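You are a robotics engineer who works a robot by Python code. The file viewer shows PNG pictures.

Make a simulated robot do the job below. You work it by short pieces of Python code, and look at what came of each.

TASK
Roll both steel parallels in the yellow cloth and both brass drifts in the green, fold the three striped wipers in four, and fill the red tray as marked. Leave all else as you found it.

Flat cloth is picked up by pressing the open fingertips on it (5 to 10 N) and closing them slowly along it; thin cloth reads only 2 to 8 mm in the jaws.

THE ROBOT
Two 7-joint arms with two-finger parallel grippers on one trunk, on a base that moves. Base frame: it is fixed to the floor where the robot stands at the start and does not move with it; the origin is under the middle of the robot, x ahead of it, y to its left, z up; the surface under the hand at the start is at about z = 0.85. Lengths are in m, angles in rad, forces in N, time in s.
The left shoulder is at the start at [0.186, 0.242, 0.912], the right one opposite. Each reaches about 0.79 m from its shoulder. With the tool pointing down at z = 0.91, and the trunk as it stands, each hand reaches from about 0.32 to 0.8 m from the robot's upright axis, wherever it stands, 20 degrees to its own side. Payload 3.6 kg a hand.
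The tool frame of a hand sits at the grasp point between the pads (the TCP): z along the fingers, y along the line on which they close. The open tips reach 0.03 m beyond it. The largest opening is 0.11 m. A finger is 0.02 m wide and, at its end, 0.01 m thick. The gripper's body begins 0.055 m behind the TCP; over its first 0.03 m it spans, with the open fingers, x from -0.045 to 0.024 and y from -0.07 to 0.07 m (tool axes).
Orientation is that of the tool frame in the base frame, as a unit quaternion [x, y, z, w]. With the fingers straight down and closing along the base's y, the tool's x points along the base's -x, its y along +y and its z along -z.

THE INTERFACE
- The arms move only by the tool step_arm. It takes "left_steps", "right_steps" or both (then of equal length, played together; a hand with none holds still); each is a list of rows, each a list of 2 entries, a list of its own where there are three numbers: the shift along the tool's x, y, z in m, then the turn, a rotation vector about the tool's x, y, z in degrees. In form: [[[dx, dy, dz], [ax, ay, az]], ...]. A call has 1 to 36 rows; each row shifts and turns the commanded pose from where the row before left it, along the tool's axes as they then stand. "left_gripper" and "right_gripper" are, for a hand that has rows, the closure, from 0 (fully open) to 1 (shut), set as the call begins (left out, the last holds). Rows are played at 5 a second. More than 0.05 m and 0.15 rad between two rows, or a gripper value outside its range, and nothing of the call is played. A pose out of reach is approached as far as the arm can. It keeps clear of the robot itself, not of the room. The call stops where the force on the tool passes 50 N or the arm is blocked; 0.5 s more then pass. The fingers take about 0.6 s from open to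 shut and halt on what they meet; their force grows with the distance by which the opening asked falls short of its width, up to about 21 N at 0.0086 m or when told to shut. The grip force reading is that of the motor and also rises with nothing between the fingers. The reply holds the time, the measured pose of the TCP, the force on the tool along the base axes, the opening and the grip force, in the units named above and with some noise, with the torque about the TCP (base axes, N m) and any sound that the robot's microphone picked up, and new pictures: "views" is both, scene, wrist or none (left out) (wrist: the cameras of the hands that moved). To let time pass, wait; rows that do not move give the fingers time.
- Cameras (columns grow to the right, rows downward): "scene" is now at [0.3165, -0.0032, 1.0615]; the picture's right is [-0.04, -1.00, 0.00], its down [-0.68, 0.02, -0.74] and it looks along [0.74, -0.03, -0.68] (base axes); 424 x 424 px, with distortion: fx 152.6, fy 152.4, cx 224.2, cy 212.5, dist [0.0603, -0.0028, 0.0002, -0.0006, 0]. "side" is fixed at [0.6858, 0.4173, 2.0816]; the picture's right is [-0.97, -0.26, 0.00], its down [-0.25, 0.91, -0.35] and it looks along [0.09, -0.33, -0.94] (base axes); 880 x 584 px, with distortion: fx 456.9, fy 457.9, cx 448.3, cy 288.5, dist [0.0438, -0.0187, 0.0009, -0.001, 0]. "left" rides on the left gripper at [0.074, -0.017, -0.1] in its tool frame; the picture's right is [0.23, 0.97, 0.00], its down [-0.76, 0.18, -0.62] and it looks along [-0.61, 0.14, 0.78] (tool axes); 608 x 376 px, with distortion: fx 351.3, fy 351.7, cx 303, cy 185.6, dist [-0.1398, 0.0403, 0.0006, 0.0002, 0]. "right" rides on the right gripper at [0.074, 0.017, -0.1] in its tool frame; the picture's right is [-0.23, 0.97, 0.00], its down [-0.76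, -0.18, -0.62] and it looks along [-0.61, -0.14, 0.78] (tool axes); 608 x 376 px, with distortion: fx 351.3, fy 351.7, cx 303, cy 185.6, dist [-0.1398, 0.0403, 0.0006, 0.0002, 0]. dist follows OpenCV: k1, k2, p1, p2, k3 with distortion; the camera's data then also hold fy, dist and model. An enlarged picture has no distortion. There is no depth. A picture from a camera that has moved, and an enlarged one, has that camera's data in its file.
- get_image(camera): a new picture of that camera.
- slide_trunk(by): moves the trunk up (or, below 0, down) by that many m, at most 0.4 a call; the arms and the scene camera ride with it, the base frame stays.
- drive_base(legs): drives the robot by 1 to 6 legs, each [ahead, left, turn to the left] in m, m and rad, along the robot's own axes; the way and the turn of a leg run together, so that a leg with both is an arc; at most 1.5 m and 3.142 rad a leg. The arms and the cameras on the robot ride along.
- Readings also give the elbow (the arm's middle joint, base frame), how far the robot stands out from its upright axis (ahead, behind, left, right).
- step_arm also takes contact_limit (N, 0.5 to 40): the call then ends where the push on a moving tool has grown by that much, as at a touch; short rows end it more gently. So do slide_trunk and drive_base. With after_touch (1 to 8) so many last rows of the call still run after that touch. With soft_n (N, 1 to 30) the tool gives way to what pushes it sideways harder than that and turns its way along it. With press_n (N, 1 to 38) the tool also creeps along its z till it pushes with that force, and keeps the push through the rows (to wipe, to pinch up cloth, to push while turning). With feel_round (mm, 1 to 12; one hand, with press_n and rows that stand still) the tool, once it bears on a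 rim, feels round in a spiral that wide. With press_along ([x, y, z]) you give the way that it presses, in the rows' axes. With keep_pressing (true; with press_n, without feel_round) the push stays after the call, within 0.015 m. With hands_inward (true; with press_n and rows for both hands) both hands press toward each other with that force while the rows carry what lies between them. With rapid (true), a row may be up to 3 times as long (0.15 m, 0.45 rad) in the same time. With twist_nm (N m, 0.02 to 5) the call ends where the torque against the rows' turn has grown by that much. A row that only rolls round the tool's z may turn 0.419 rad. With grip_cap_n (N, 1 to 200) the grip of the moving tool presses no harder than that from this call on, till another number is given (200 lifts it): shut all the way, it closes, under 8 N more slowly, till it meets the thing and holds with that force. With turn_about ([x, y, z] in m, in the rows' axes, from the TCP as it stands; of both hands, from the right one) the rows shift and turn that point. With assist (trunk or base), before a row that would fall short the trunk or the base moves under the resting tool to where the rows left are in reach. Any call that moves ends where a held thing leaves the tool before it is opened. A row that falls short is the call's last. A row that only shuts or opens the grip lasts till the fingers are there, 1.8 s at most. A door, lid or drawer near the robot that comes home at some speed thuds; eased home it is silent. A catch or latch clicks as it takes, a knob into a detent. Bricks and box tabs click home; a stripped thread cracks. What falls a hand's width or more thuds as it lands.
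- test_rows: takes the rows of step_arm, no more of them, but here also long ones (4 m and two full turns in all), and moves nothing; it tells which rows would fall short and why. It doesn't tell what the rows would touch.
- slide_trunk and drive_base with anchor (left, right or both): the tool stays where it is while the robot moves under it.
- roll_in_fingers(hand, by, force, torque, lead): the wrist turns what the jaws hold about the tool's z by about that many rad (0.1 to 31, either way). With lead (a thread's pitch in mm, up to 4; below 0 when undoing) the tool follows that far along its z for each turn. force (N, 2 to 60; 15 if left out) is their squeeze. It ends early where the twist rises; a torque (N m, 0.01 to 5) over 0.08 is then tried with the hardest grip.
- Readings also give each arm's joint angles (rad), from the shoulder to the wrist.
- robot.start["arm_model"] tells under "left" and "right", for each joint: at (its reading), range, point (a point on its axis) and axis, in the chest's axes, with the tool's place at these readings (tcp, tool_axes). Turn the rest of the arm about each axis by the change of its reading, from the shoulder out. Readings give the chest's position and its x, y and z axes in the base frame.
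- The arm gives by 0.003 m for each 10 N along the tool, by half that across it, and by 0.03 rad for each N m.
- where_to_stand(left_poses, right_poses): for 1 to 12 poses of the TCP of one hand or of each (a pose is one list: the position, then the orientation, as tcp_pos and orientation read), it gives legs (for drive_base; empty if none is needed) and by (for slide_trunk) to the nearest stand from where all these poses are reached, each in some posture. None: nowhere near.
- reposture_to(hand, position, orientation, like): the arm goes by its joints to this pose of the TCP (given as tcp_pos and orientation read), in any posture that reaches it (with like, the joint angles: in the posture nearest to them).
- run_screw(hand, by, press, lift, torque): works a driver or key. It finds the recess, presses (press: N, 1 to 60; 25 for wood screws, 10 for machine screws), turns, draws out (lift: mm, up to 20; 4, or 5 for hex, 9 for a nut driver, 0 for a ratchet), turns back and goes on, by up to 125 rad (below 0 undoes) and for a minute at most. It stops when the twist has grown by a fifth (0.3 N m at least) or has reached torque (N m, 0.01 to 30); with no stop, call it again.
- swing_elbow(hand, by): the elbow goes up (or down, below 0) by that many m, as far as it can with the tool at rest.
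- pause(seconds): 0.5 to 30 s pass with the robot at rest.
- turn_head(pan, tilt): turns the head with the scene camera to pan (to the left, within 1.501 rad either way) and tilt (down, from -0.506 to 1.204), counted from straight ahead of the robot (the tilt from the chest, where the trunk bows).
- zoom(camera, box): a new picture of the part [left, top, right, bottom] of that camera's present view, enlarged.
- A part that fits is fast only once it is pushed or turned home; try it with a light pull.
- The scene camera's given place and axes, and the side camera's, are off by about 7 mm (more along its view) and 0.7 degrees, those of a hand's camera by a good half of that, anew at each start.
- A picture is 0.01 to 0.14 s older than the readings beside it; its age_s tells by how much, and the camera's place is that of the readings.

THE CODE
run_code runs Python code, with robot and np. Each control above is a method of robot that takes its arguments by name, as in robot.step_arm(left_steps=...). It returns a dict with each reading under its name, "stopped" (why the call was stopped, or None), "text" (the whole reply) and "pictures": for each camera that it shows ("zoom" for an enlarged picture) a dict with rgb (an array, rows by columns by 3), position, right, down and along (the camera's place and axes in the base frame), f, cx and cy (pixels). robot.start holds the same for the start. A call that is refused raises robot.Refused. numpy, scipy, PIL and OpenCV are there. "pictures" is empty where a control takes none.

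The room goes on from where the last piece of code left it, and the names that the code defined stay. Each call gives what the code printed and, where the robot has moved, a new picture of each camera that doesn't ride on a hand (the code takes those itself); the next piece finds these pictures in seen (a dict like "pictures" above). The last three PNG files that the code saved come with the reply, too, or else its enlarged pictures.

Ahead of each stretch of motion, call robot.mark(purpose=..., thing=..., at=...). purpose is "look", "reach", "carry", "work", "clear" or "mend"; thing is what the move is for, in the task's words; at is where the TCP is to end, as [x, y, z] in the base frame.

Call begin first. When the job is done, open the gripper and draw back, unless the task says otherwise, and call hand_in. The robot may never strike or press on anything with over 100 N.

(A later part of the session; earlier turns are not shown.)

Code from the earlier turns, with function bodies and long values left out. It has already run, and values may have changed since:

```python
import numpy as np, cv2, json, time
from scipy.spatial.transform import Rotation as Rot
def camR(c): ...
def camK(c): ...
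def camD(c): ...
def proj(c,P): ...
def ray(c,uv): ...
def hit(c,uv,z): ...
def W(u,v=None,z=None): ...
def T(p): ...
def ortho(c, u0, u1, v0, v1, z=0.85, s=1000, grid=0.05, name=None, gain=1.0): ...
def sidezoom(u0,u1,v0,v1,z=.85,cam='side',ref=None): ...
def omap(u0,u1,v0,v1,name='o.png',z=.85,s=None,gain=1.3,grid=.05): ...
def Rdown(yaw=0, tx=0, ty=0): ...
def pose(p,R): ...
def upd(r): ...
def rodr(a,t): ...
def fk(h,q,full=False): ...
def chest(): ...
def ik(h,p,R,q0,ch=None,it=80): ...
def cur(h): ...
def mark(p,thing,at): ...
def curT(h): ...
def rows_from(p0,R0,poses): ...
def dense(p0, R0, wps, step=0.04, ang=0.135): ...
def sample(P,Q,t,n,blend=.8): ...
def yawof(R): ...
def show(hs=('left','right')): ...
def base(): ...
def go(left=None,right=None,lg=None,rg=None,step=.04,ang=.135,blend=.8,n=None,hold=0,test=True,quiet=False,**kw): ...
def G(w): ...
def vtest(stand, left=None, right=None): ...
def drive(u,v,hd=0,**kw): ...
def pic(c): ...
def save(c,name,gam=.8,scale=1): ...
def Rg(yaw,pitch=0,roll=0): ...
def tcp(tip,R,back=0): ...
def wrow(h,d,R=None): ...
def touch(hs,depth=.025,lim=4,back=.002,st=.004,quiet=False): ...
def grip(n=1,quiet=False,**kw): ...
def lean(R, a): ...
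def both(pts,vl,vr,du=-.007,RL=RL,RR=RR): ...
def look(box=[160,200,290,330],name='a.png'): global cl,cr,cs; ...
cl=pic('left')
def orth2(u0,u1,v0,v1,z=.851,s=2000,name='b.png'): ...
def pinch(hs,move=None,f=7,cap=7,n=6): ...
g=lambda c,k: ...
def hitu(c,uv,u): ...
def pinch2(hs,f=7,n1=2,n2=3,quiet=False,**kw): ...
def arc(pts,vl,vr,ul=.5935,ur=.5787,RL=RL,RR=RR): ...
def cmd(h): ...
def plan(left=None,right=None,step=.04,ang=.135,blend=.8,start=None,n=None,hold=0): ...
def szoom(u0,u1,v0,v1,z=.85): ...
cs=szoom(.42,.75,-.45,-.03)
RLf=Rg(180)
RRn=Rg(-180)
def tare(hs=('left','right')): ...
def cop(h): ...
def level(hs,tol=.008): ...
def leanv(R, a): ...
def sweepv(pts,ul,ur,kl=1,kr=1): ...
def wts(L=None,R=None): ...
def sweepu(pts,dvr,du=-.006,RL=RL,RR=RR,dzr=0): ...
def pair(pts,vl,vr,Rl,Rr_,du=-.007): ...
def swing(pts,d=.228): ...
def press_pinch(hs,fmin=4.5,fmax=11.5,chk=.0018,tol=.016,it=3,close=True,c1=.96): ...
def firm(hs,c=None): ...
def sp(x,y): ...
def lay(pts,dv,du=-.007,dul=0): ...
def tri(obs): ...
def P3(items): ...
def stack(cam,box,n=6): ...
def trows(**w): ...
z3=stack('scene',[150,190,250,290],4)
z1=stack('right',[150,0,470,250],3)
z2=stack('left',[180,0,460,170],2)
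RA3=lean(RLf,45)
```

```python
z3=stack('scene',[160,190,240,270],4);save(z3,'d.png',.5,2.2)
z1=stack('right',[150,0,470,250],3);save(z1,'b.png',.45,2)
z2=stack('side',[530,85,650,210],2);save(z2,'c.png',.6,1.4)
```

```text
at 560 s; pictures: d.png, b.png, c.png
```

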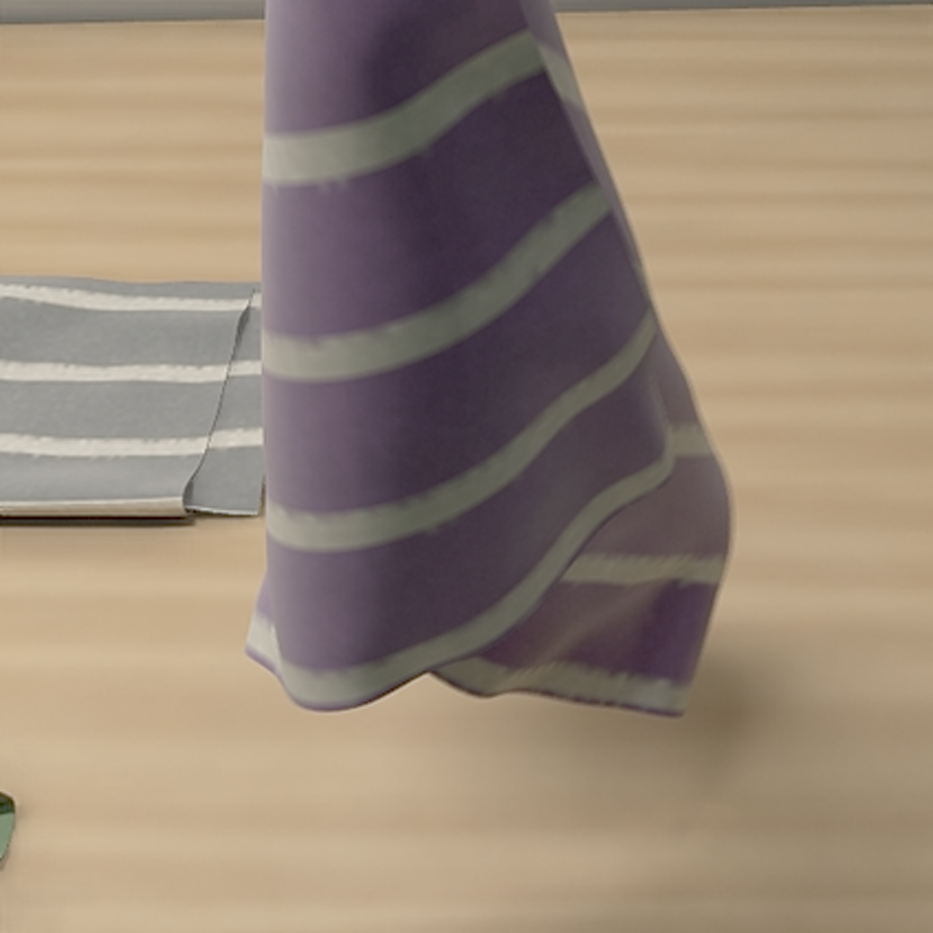

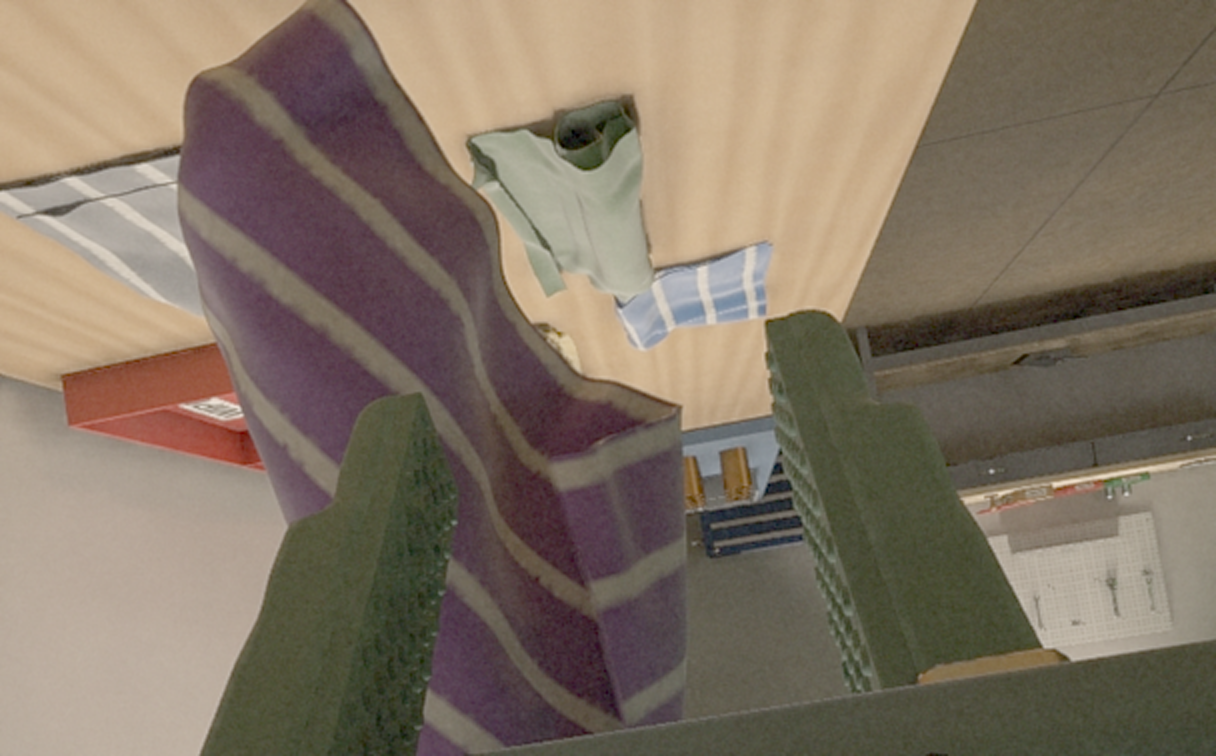

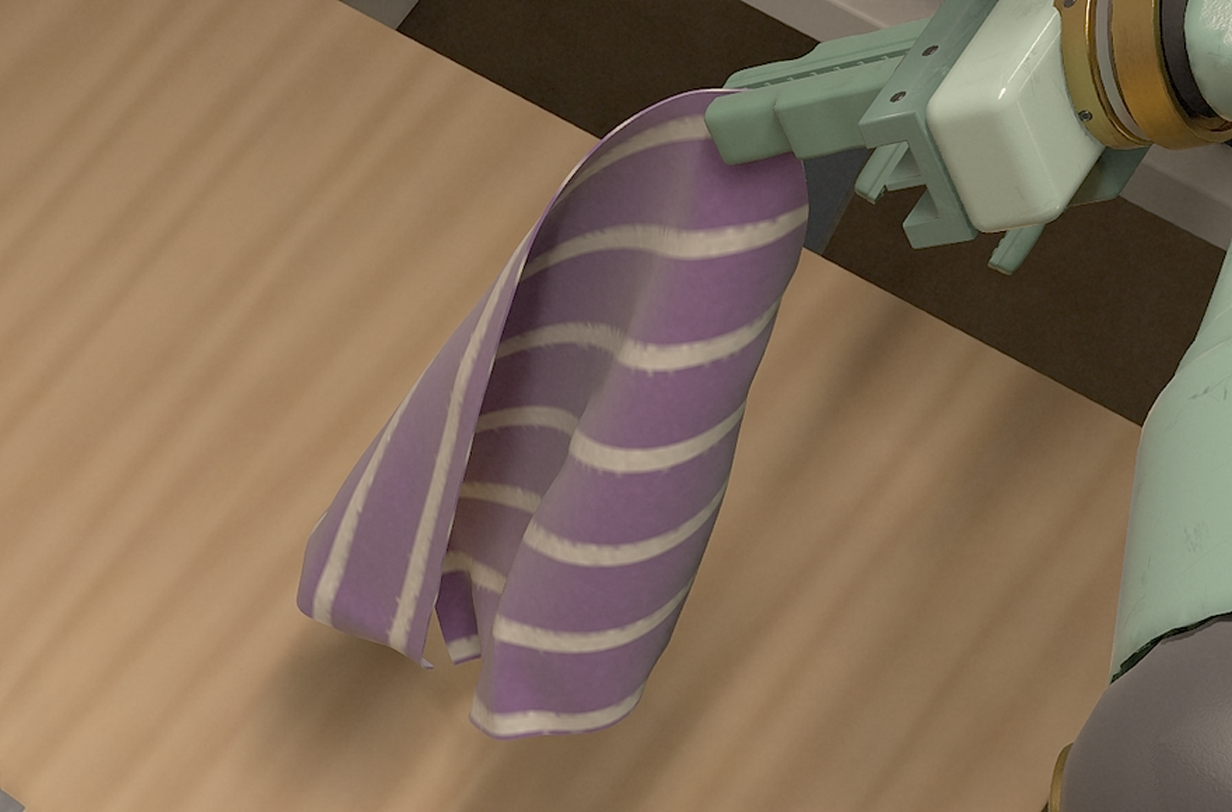

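```python
print('B',P3([(z3,[672,470],2.2),(z1,[552,462],2)]))
print('edge stripe 2',P3([(z3,[655,325],2.2),(z1,[592,597],2)]))
for s_,r_ in(([610,512],[620,432]),([560,580],[660,422]),([480,650],[679,412])):
    print(P3([(z3,s_,2.2),(z1,r_,2)]))
print('C',P3([(z3,[683,716],2.2),(z2,[456,663],1.4)]))
```

```text
B (array([ 0.5923, -0.2003,  1.066 ]), array([6.6, 5.4]))
edge stripe 2 (array([ 0.5897, -0.1975,  1.1105]), array([14. , 10.7]))
(array([ 0.576 , -0.1869,  1.0625]), array([18.5, 14.4]))
(array([ 0.5625, -0.1762,  1.0587]), array([15.4, 11.4]))
(array([ 0.5538, -0.1585,  1.0515]), array([8.6, 6. ]))
C (array([ 0.6514, -0.2007,  0.8884]), array([5. , 5.5]))
at 560 s; pictures: none, as the robot has not moved
```

```python
RA4=Rg(135,45);RB=leanv(Rg(-90),70)
mark('mend','purple striped wiper',tcp([.558,-.155,1.068],RB))
go(left=[(tcp([.62,-.16,1.29],RA4),RA4)],
   right=[([.56,-.34,1.10],leanv(Rg(-180),60)),(tcp([.558,-.255,1.092],RB),RB)],ang=.27,rapid=True,hold=3)
z3=stack('scene',[160,190,250,280],4);save(z3,'d.png',.5,2.2)
z1=stack('right',[120,0,490,250],3);save(z1,'b.png',.45,2)
```

```text
t 563.7 rows 15 {'left_mean force': [0.1, 0.39, -0.67], 'right_mean force': [-0.79, 0.11, 1.76], "left joints allow a turn about the tool's z of": [3.316, -2.618], "right joints allow a turn about the tool's z of": [5.411, -1.92]}
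left uvz [ 0.6061 -0.1444  1.3114] yaw 135.0 z [ 0.5 -0.5 -0.7] F [-0.1  0.5 -0.8] open 0.0019 gf 21.4 q [ 2.46  0.72 -1.67  2.02 -1.63  1.19  0.3 ]
right uvz [ 0.5582 -0.283   1.1032] yaw -90.5 z [ 0.    0.94 -0.34] F [-0.9 -0.2  1.8] open 0.0502 gf 0.0 q [ 0.97  0.97 -0.9   2.19 -1.39  0.91 -0.98]
at 564 s; pictures: scene, side, d.png, b.png
```

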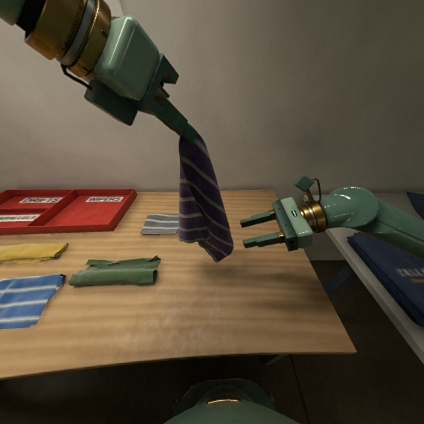

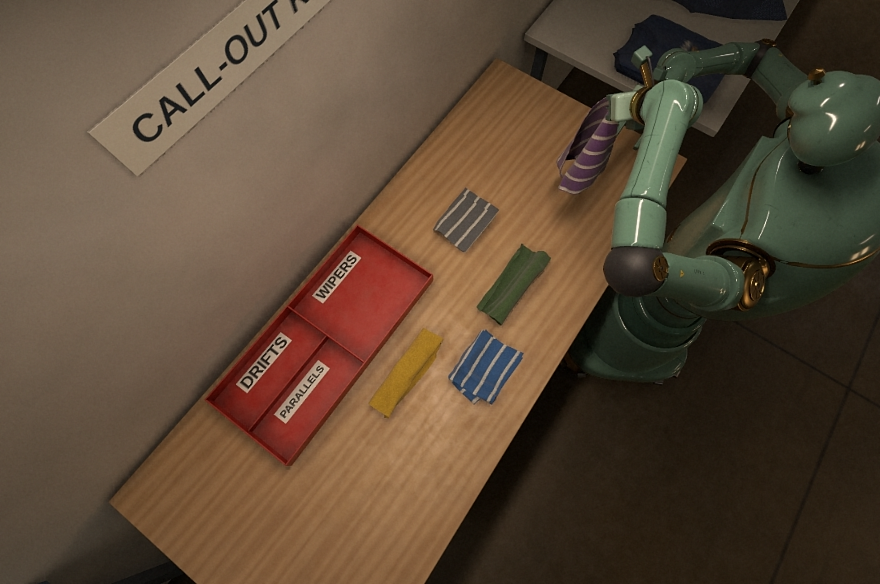

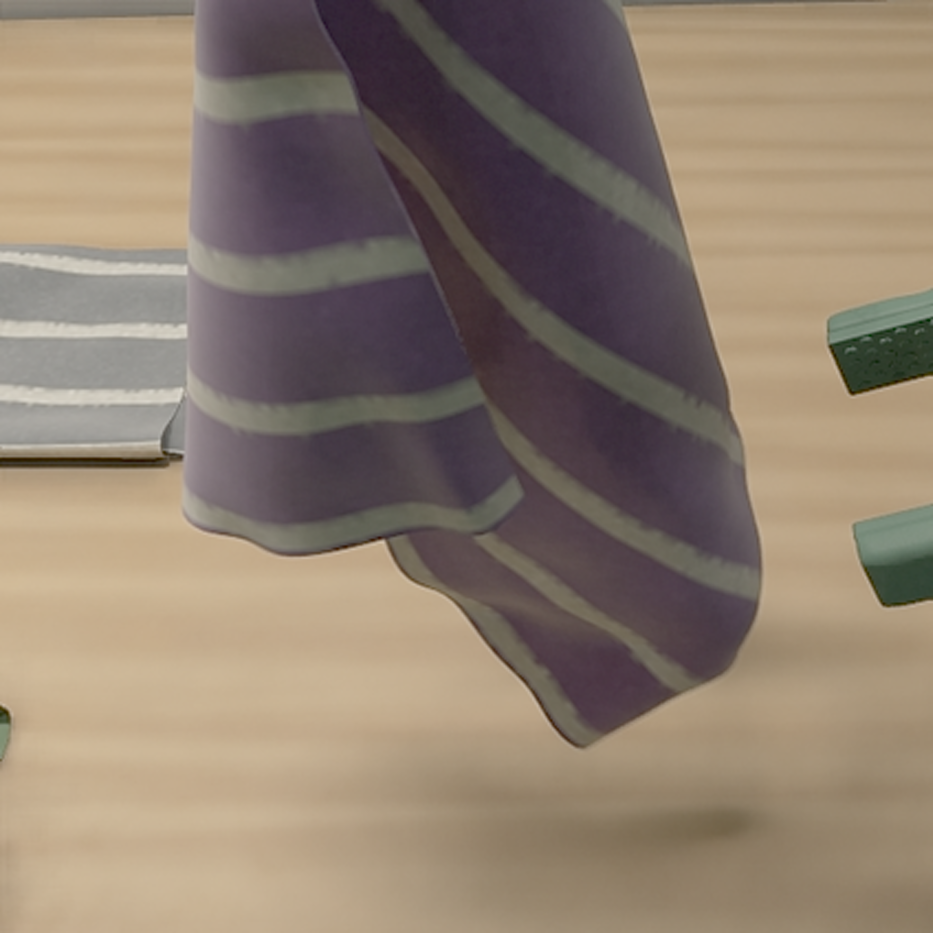

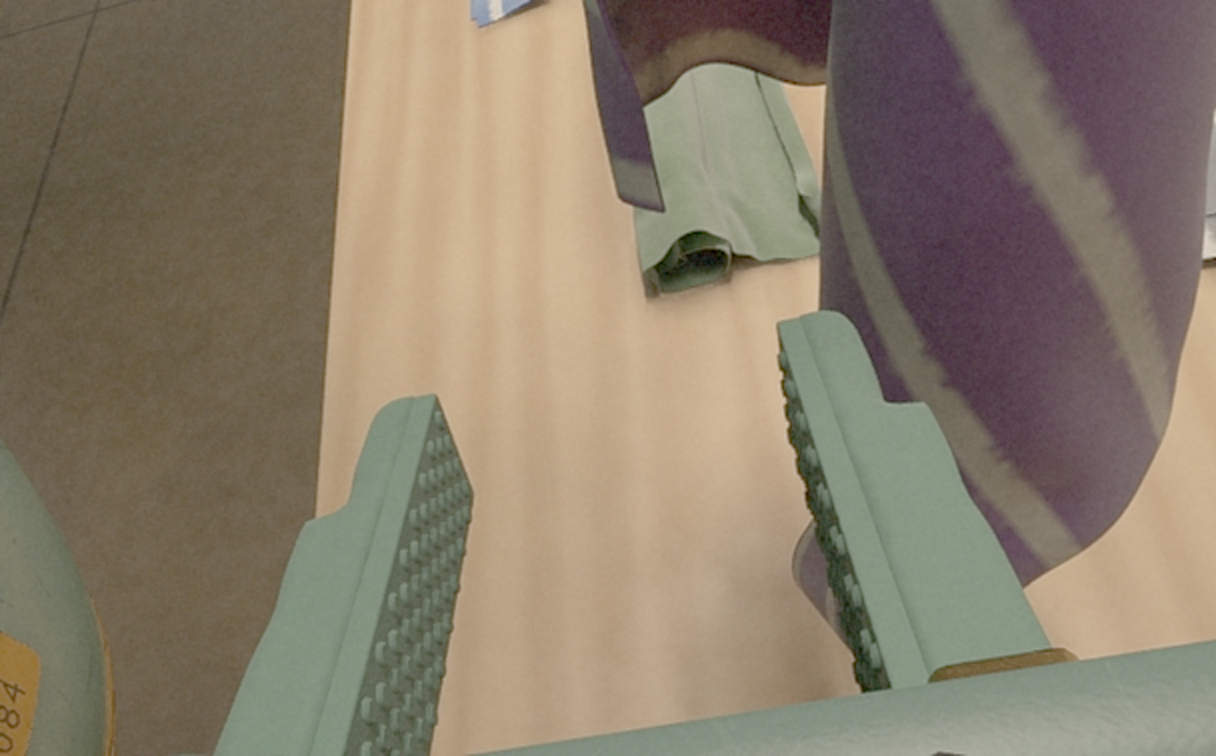

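```python
print('B',P3([(z3,[522,495],2.2),(z1,[664,211],2)]))
print('kink',P3([(z3,[482,533],2.2),(z1,[620,198],2)]))
print('edge',P3([(z3,[486,395],2.2),(z1,[640,100],2)]))
print('body',P3([(z3,[745,460],2.2),(z1,[1075,555],2)]))
z3=stack('scene',[160,190,250,280],2);save(z3,'d.png',.5,2.2)
z1=stack('right',[120,0,490,250],2);save(z1,'b.png',.45,2)
```

```text
B (array([ 0.572 , -0.1814,  1.0662]), array([0.9, 1.3]))
kink (array([ 0.5628, -0.1718,  1.0642]), array([1.6, 2.2]))
edge (array([ 0.5748, -0.1767,  1.0936]), array([ 8.3, 12.1]))
body (array([ 0.6469, -0.242 ,  0.9914]), array([6.1, 9.4]))
at 565 s; pictures: d.png, b.png
```

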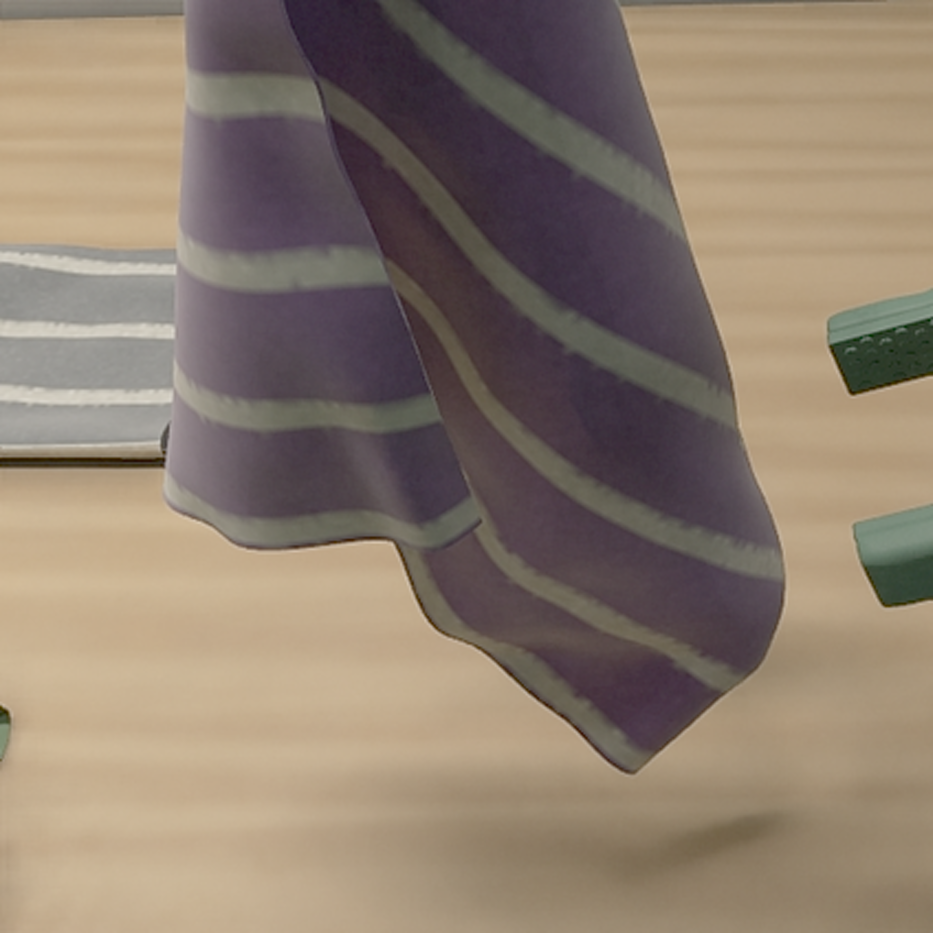

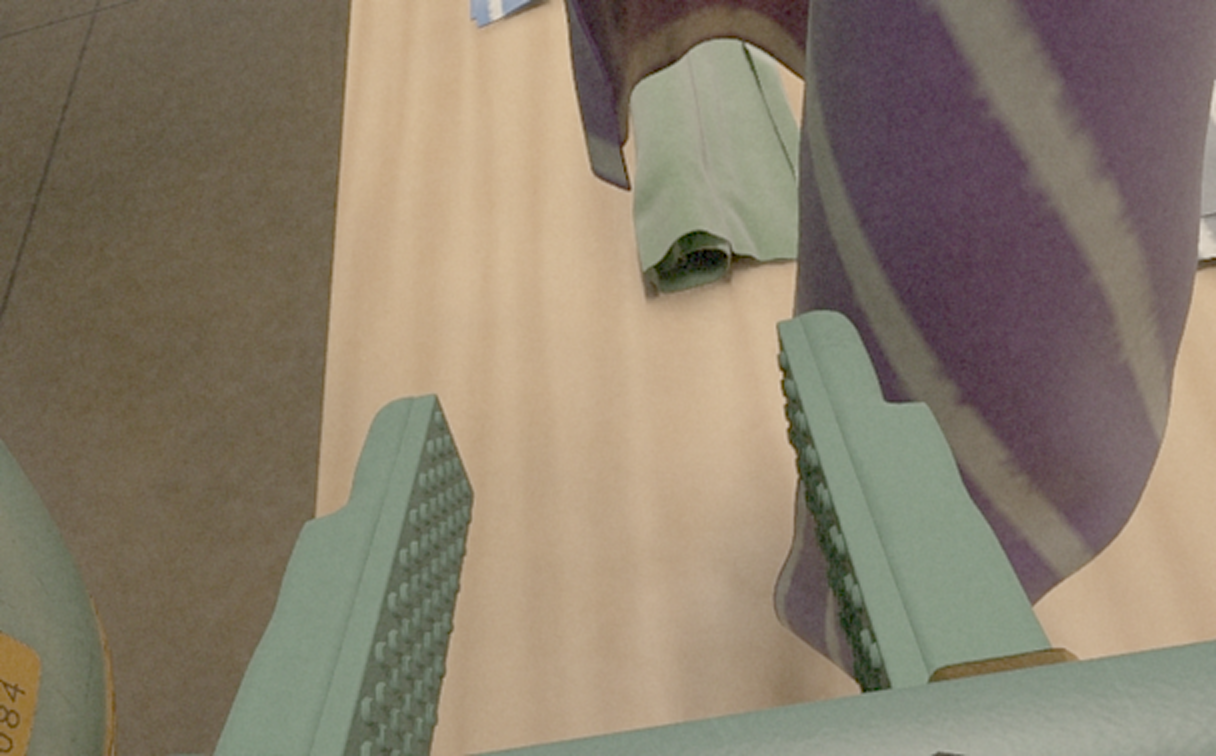

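```python
tipB=np.array([.563,-.155,1.069])
go(right=[(tcp(tipB,RB,.045),RB,.03),(tcp(tipB,RB),RB,.018)],rg=G(.04),quiet=True)
grip(1,right=1)
look([150,170,290,310])
```

```text
right uvz [ 0.5628 -0.1831  1.0798] yaw -90.5 z [-0.    0.94 -0.34] F [-0.8 -0.3  1.7] open 0.0019 gf 20.5 q [ 1.06  0.67 -1.09  2.11 -1.72  0.82 -0.69]
at 567 s; pictures: scene, side, a.png
```

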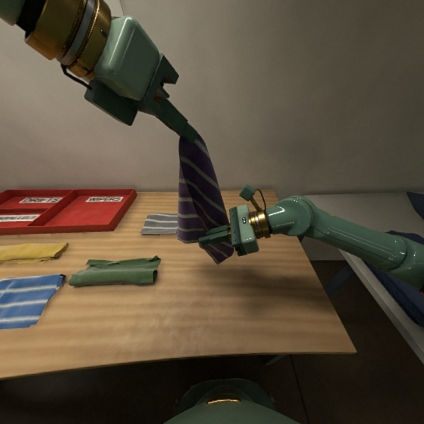

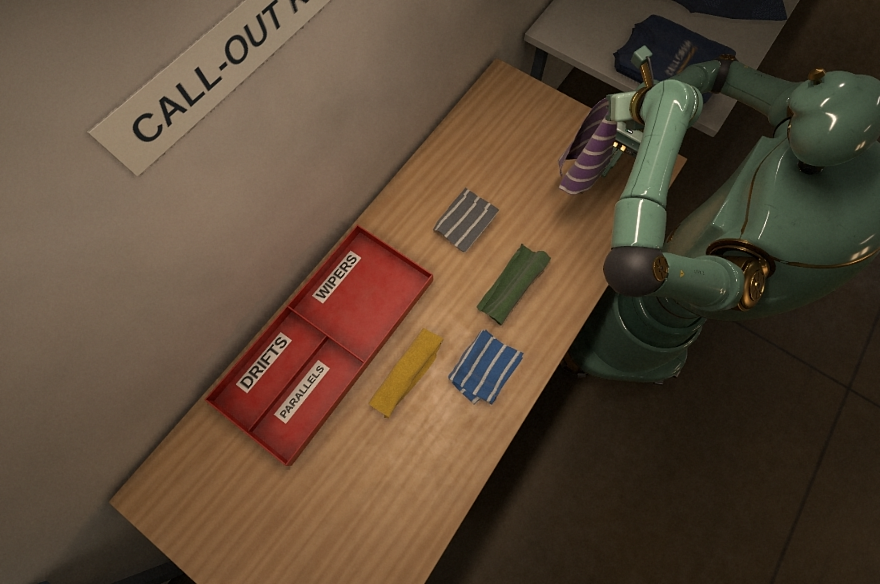

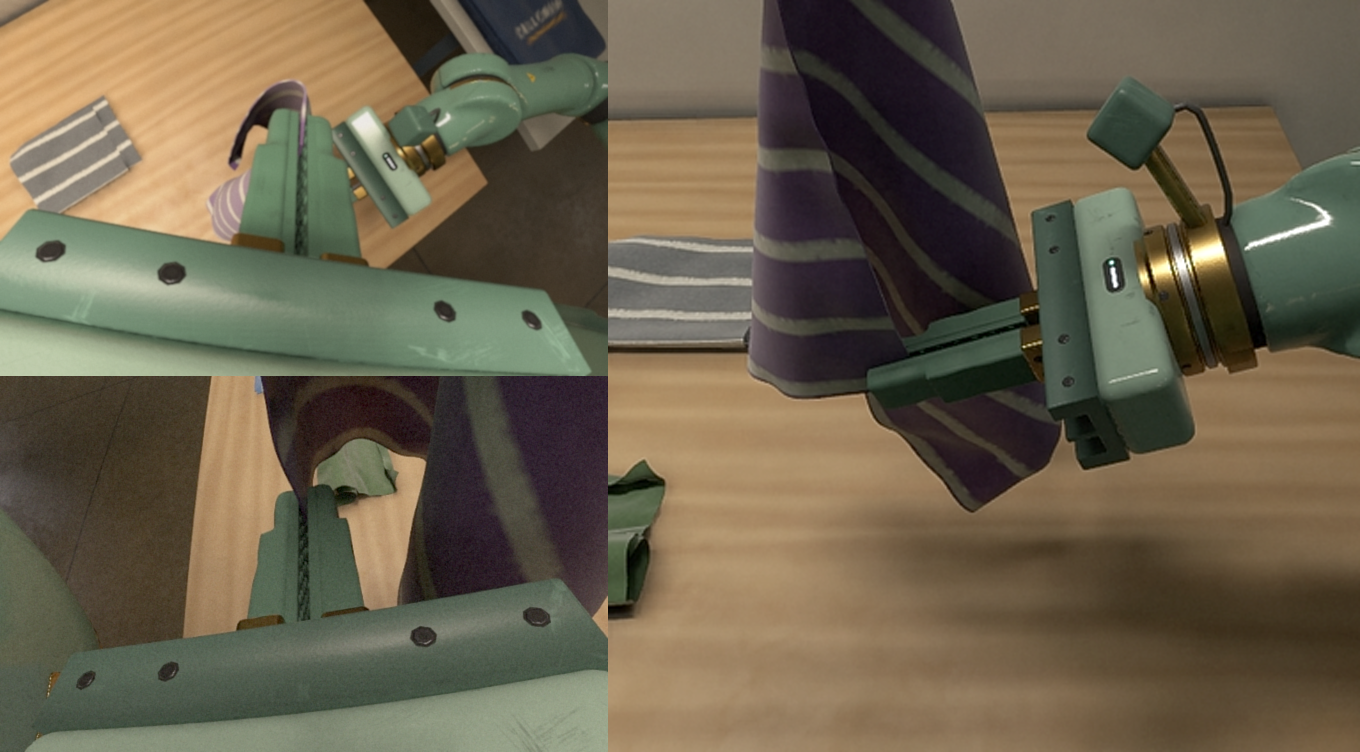

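```python
from scipy.spatial.transform import Slerp
def sl(Ra,Rb,s): return Slerp([0,1],Rot.from_matrix([Ra,Rb]))(s).as_matrix()
L=[];Rr=[]
for s in(.25,.5,.75,1):
    tl=np.array([.62,-.16,1.29])*(1-s)+np.array([.69,-.245,1.205])*s
    a=np.radians(13+77*s);r=.225-.018*np.sin(np.pi*s)
    tr_=tl+[-r*np.sin(a)-.007,0,-r*np.cos(a)]
    R1=sl(RA4,RLf,s);R2=sl(RB,RRn,s);L.append((tcp(tl,R1),R1));Rr.append((tcp(tr_,R2),R2))
mark('mend','purple striped wiper',L[-1][0])
go(left=L,right=Rr,hold=2)
look([110,90,340,350])
z2=stack('side',[540,70,720,230],1);save(z2,'c.png',.6,1.2)
```

```text
Traceback (most recent call last):
  File "code216", line 11, in <module>
    go(left=L,right=Rr,hold=2)
    ~~^^^^^^^^^^^^^^^^^^^^^^^^
  File "code8", line 43, in go
    if 'would fall short' in tr['text']: raise RuntimeError(tr['text'])
                                         ^^^^^^^^^^^^^^^^^^^^^^^^^^^^^^
RuntimeError: right hand would fall short: row 6 (row 6: joint 4 at its end (1 is at the shoulder); short by 0.008 m and 0.07 rad; another posture of the arm reaches the last pose; with assist the robot looks for a place from which the rows are in reach)
at 567 s; pictures: scene, side
```

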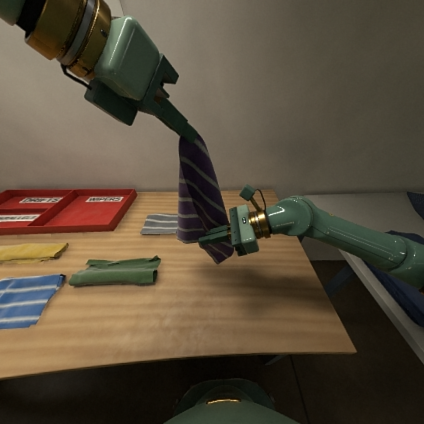

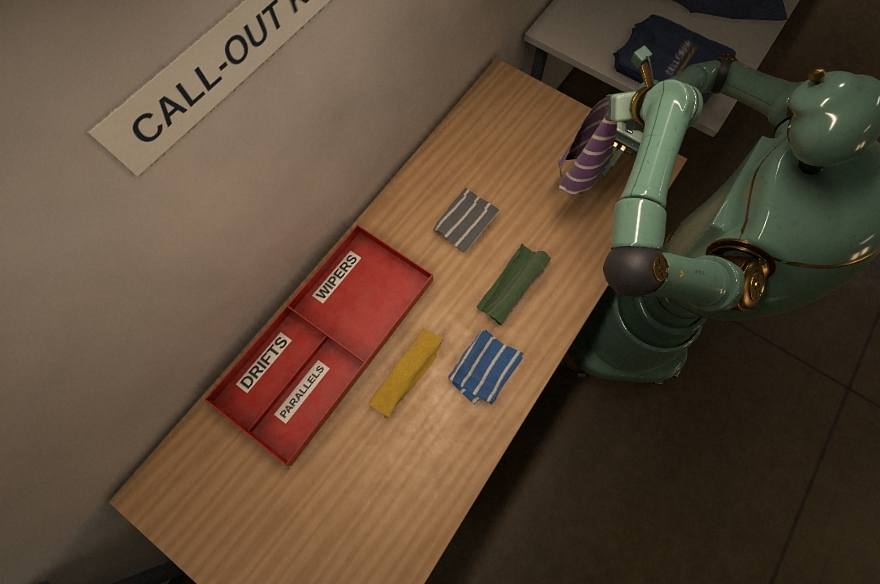

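```python
def path(du,k,vend):
    L=[];Rr=[]
    for s in(.25,.5,.75,1):
        tl=np.array([.62,-.16,1.29])*(1-s)+np.array([.69,vend,1.205])*s+[du*np.sin(np.pi*s),.03*np.sin(np.pi*s),0]
        a=np.radians(13+77*s);r=.225-.018*np.sin(np.pi*s)
        tr_=tl+[-r*np.sin(a)-.007,0,-r*np.cos(a)]
        R1=sl(RA4,RLf,s);R2=sl(RB,RRn,min(1,s*k));L.append((tcp(tl,R1),R1));Rr.append((tcp(tr_,R2),R2))
    return dict(left=L,right=Rr)
def tplan(d,**kw):
    pl=plan(d.get('left'),d.get('right'),**kw);return robot.test_rows(**{h+'_steps':v for h,v in pl.items()})['text'][:300]
ok=None
for du,k in((.03,1),(.05,1),(.05,1.2),(.07,1.2)):
    t=tplan(path(du,k,-.245));print(du,k,t)
    if ok is None and 'fall short' not in t: ok=(du,k);break
if ok:
    d=path(*ok,-.245);mark('mend','purple striped wiper',d['left'][-1][0]);go(**d,hold=2)
    look([110,90,340,350]);z2=stack('side',[540,70,720,230],1);save(z2,'c.png',.6,1.2)
```

```text
0.03 1 every row is in reach
t 571.4 rows 17 {'left_mean force': [0.55, -0.38, -0.45], 'right_mean force': [-0.76, -0.2, 0.84], "left joints allow a turn about the tool's z of": [3.142, -2.793], "right joints allow a turn about the tool's z of": [2.269, -4.014]}
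left uvz [ 0.6897 -0.2448  1.2342] yaw -179.6 z [ 0. -0. -1.] F [ 0.4 -0.1 -0.6] open 0.0019 gf 20.9 q [ 2.3  -0.17 -2.    0.81 -1.46  2.02  0.2 ]
right uvz [ 0.4569 -0.2452  1.2348] yaw 179.8 z [ 0.    0.01 -1.  ] F [-0.4 -0.   0.3] open 0.0019 gf 21.2 q [ 2.    0.29 -1.13  2.05 -1.94  2.39  1.01]
at 572 s; pictures: scene, side, a.png, c.png
```

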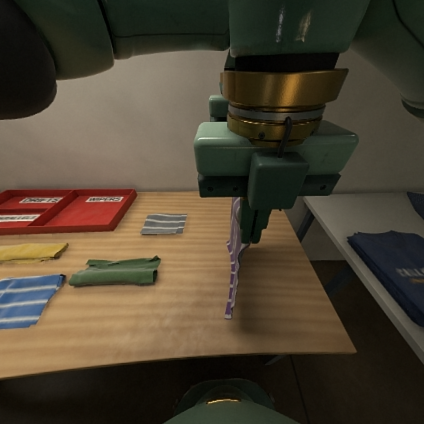

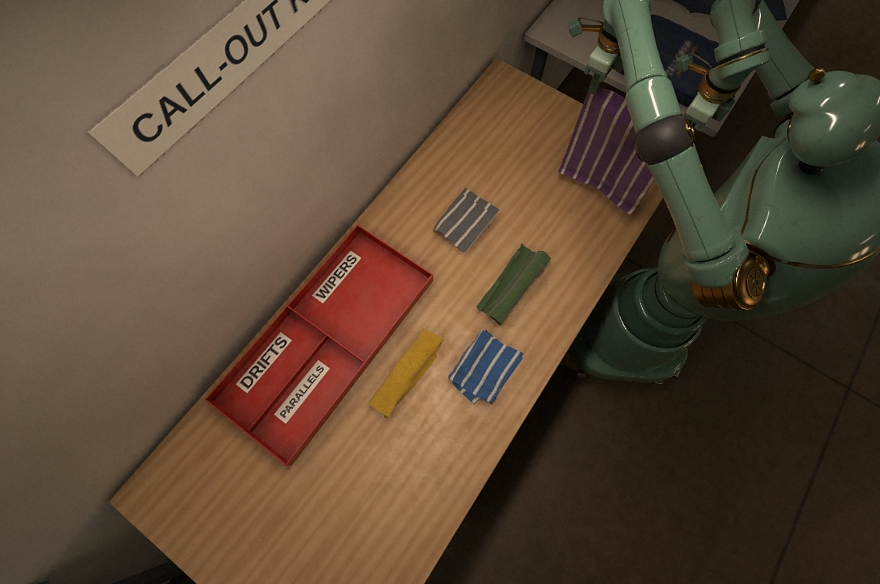

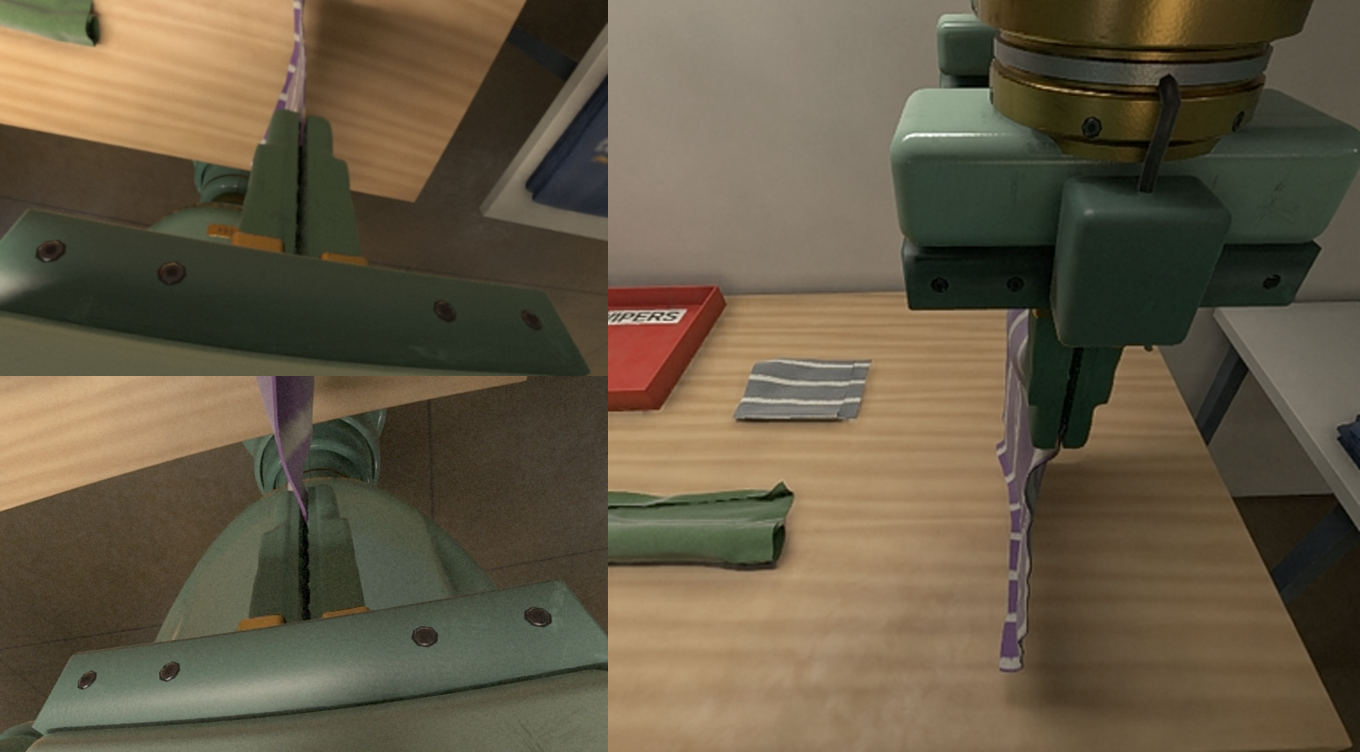

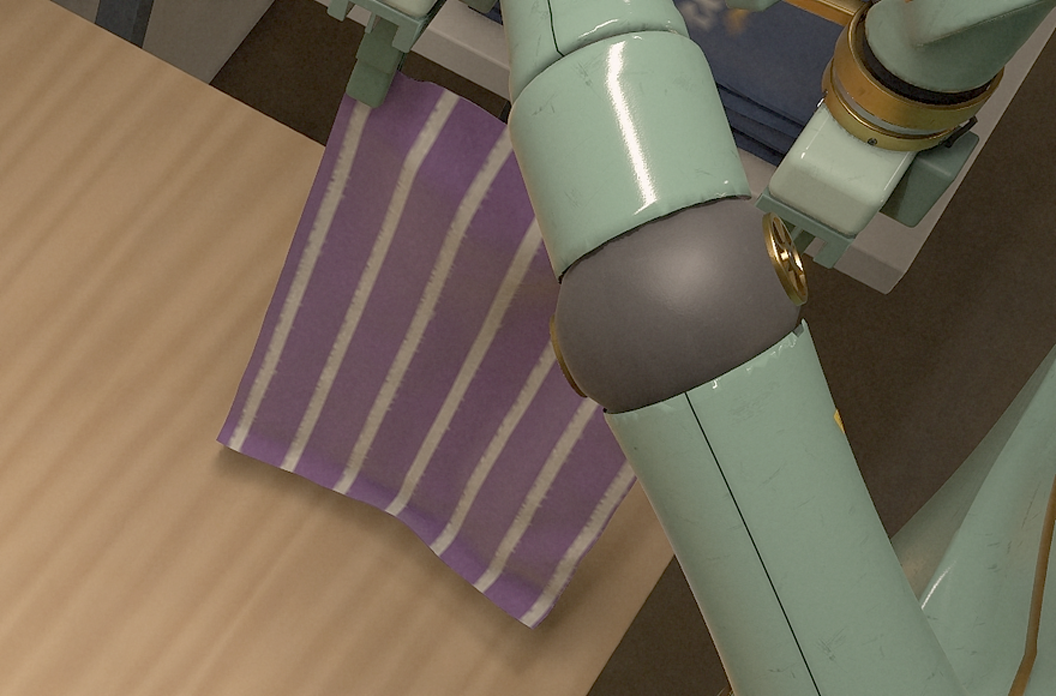

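```python
UL,UR=.69,.455
d1=sweepv([(-.16,1.205,0,.035),(-.085,1.19,0,.022),(-.072,1.165,0,.012)],UL,UR)
d2=sweepv([(-.085,1.14,0,.018),(-.272,.968,0,.03)],UL,UR)
d3=sweepv([(-.197,.955,-10,.03),(-.122,.885,-24,.03),(-.10,.863,-30,.015)],UL,UR,kr=.42)
print(trows(left=[x[:2] for x in d1['left']+d2['left']+d3['left']],right=[x[:2] for x in d1['right']+d2['right']+d3['right']]))
```

```text
every row is in reach
at 574 s; pictures: scene, side
```

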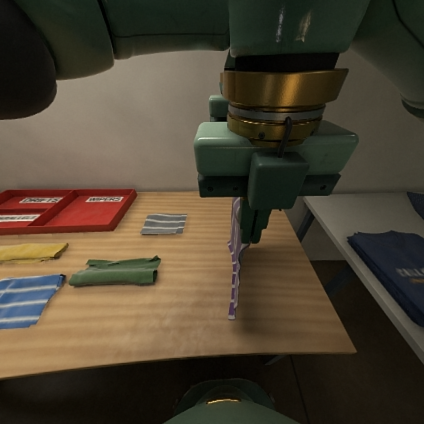

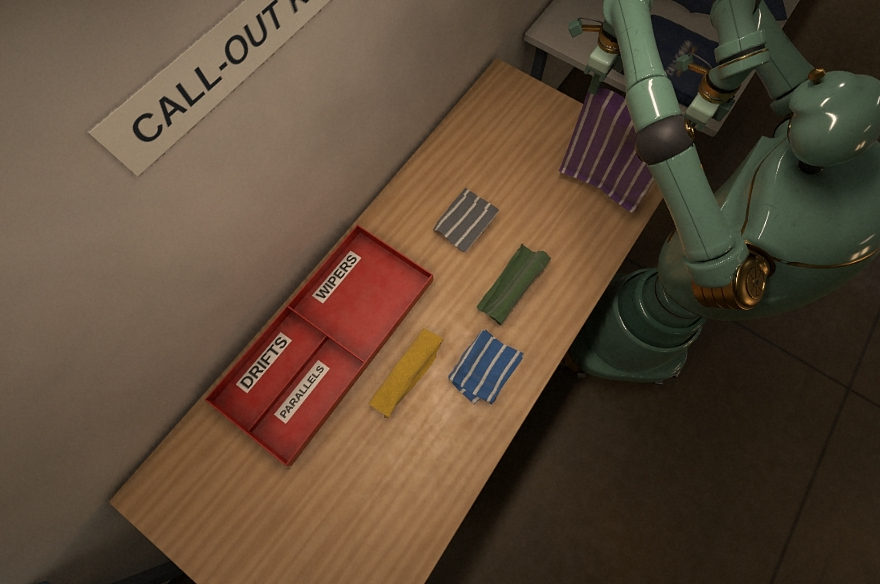

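```python
print(P3([(cs,sp(1001,669)),(z2,[534,629],1.2)]),P3([(cs,sp(996,454)),(z2,[217,440],1.2)]))
mark('work','purple striped wiper',[UL,-.272,.998])
go(**d1,quiet=True)
go(**d2,hold=1)
look([110,190,350,424])
ortho(cl,.55,.76,-.36,-.02,z=.851,s=2500,grid=.01,name='o.png',gain=1.0);
ortho(cs,.40,.76,-.36,0.0,z=.851,s=2000,grid=.02,name='p.png',gain=1.3);
```

```text
(array([ 0.445 , -0.2318,  0.8845]), array([3.7, 6.4])) (array([ 0.6964, -0.2448,  0.8682]), array([ 4. , 11.4]))
t 579.0 rows 12 {"left joints allow a turn about the tool's z of": [3.491, -2.269], "right joints allow a turn about the tool's z of": [2.094, -2.793]}
left uvz [ 0.6894 -0.2722  0.997 ] yaw -179.8 z [-0.01  0.   -1.  ] F [ 0.7 -0.2 -0.5] open 0.0019 gf 21.2 q [ 1.86 -0.17 -2.02  1.01 -1.59  1.52  0.63]
right uvz [ 0.4558 -0.2718  0.9993] yaw -179.7 z [-0.01 -0.   -1.  ] F [-0.4 -0.1  0.5] open 0.0019 gf 21.0 q [ 1.55  0.44 -1.57  2.35 -2.35  1.98  1.26]
at 579 s; pictures: scene, side, a.png, o.png, p.png
```

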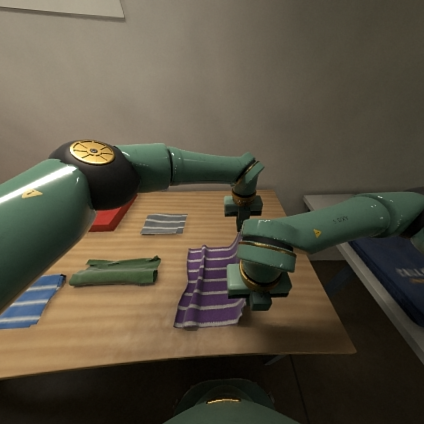

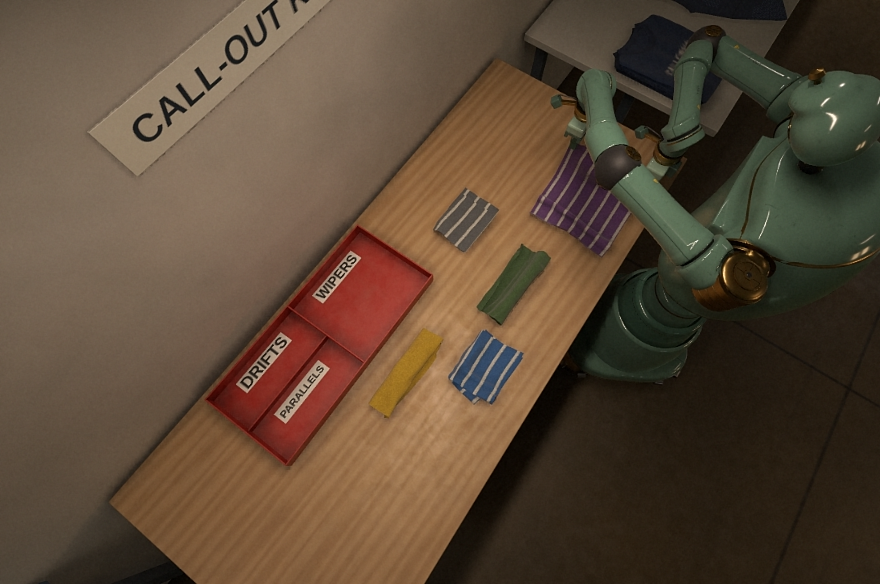

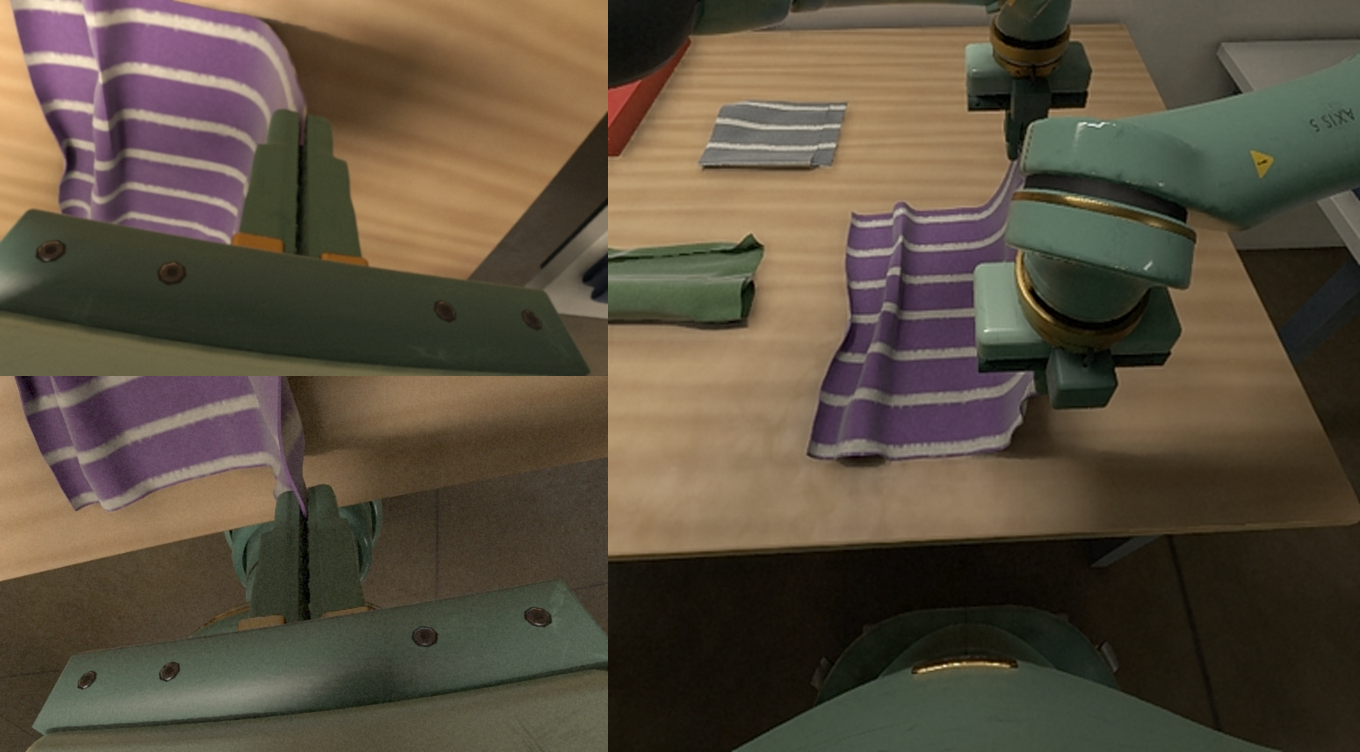

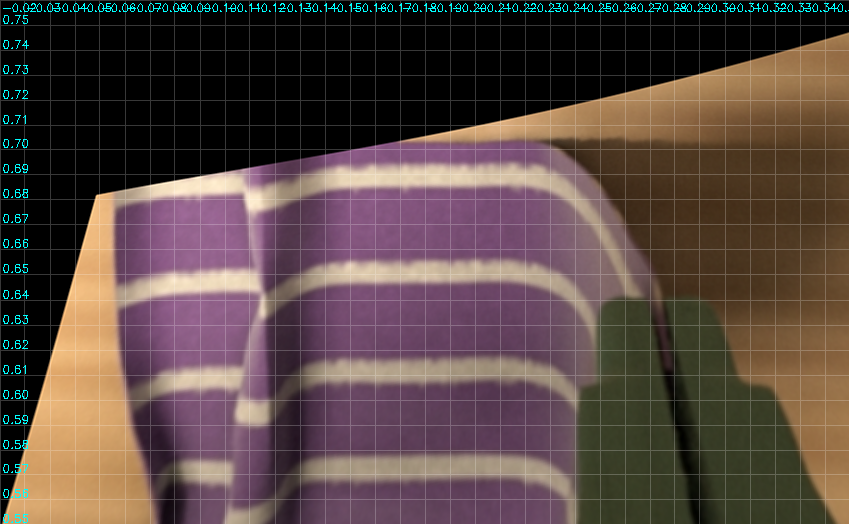

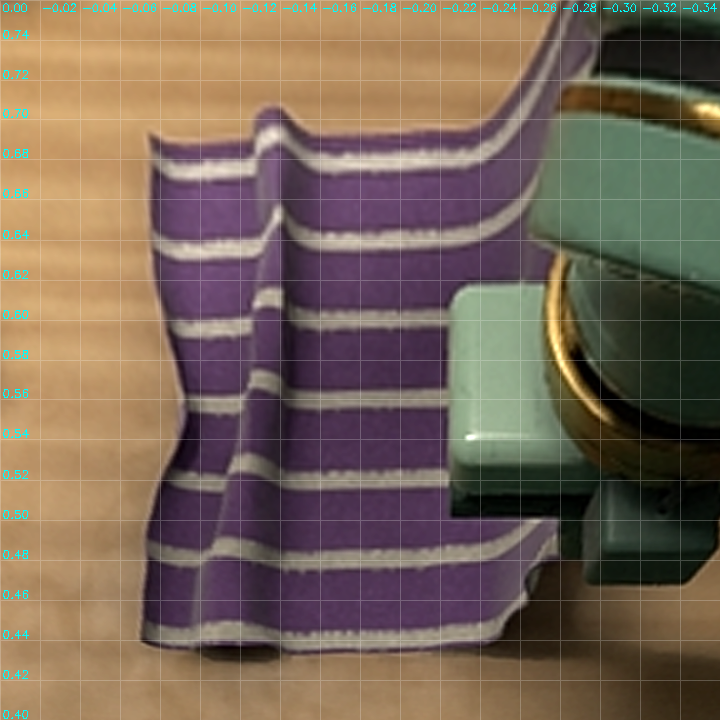

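```python
d=sweepv([(-.33,1.0,-10,.018)],UL,UR,kr=0);print(tplan(d))
mark('work','purple striped wiper',[UL,-.325,1.03])
go(**d,hold=1)
look([110,190,350,424])
ortho(cs,.40,.76,-.36,0.0,z=.851,s=2000,grid=.02,name='p.png',gain=1.3);
```

```text
every row is in reach
t 581.2 rows 5 {"left joints allow a turn about the tool's z of": [3.491, -2.269], "right joints allow a turn about the tool's z of": [2.269, -4.363]}
left uvz [ 0.6905 -0.3251  1.0289] yaw 179.9 z [ 0.   -0.18 -0.98] F [ 0.3 -0.1 -0.6] open 0.0019 gf 21.2 q [ 1.86 -0.21 -1.9   0.93 -1.55  1.45  0.63]
right uvz [ 0.4546 -0.3308  1.03  ] yaw -179.7 z [ 0.01  0.   -1.  ] F [-0.6 -0.2  0.4] open 0.0019 gf 21.2 q [ 1.62  0.66 -1.5   2.49 -2.25  2.    1.16]
at 581 s; pictures: scene, side, a.png, p.png
```

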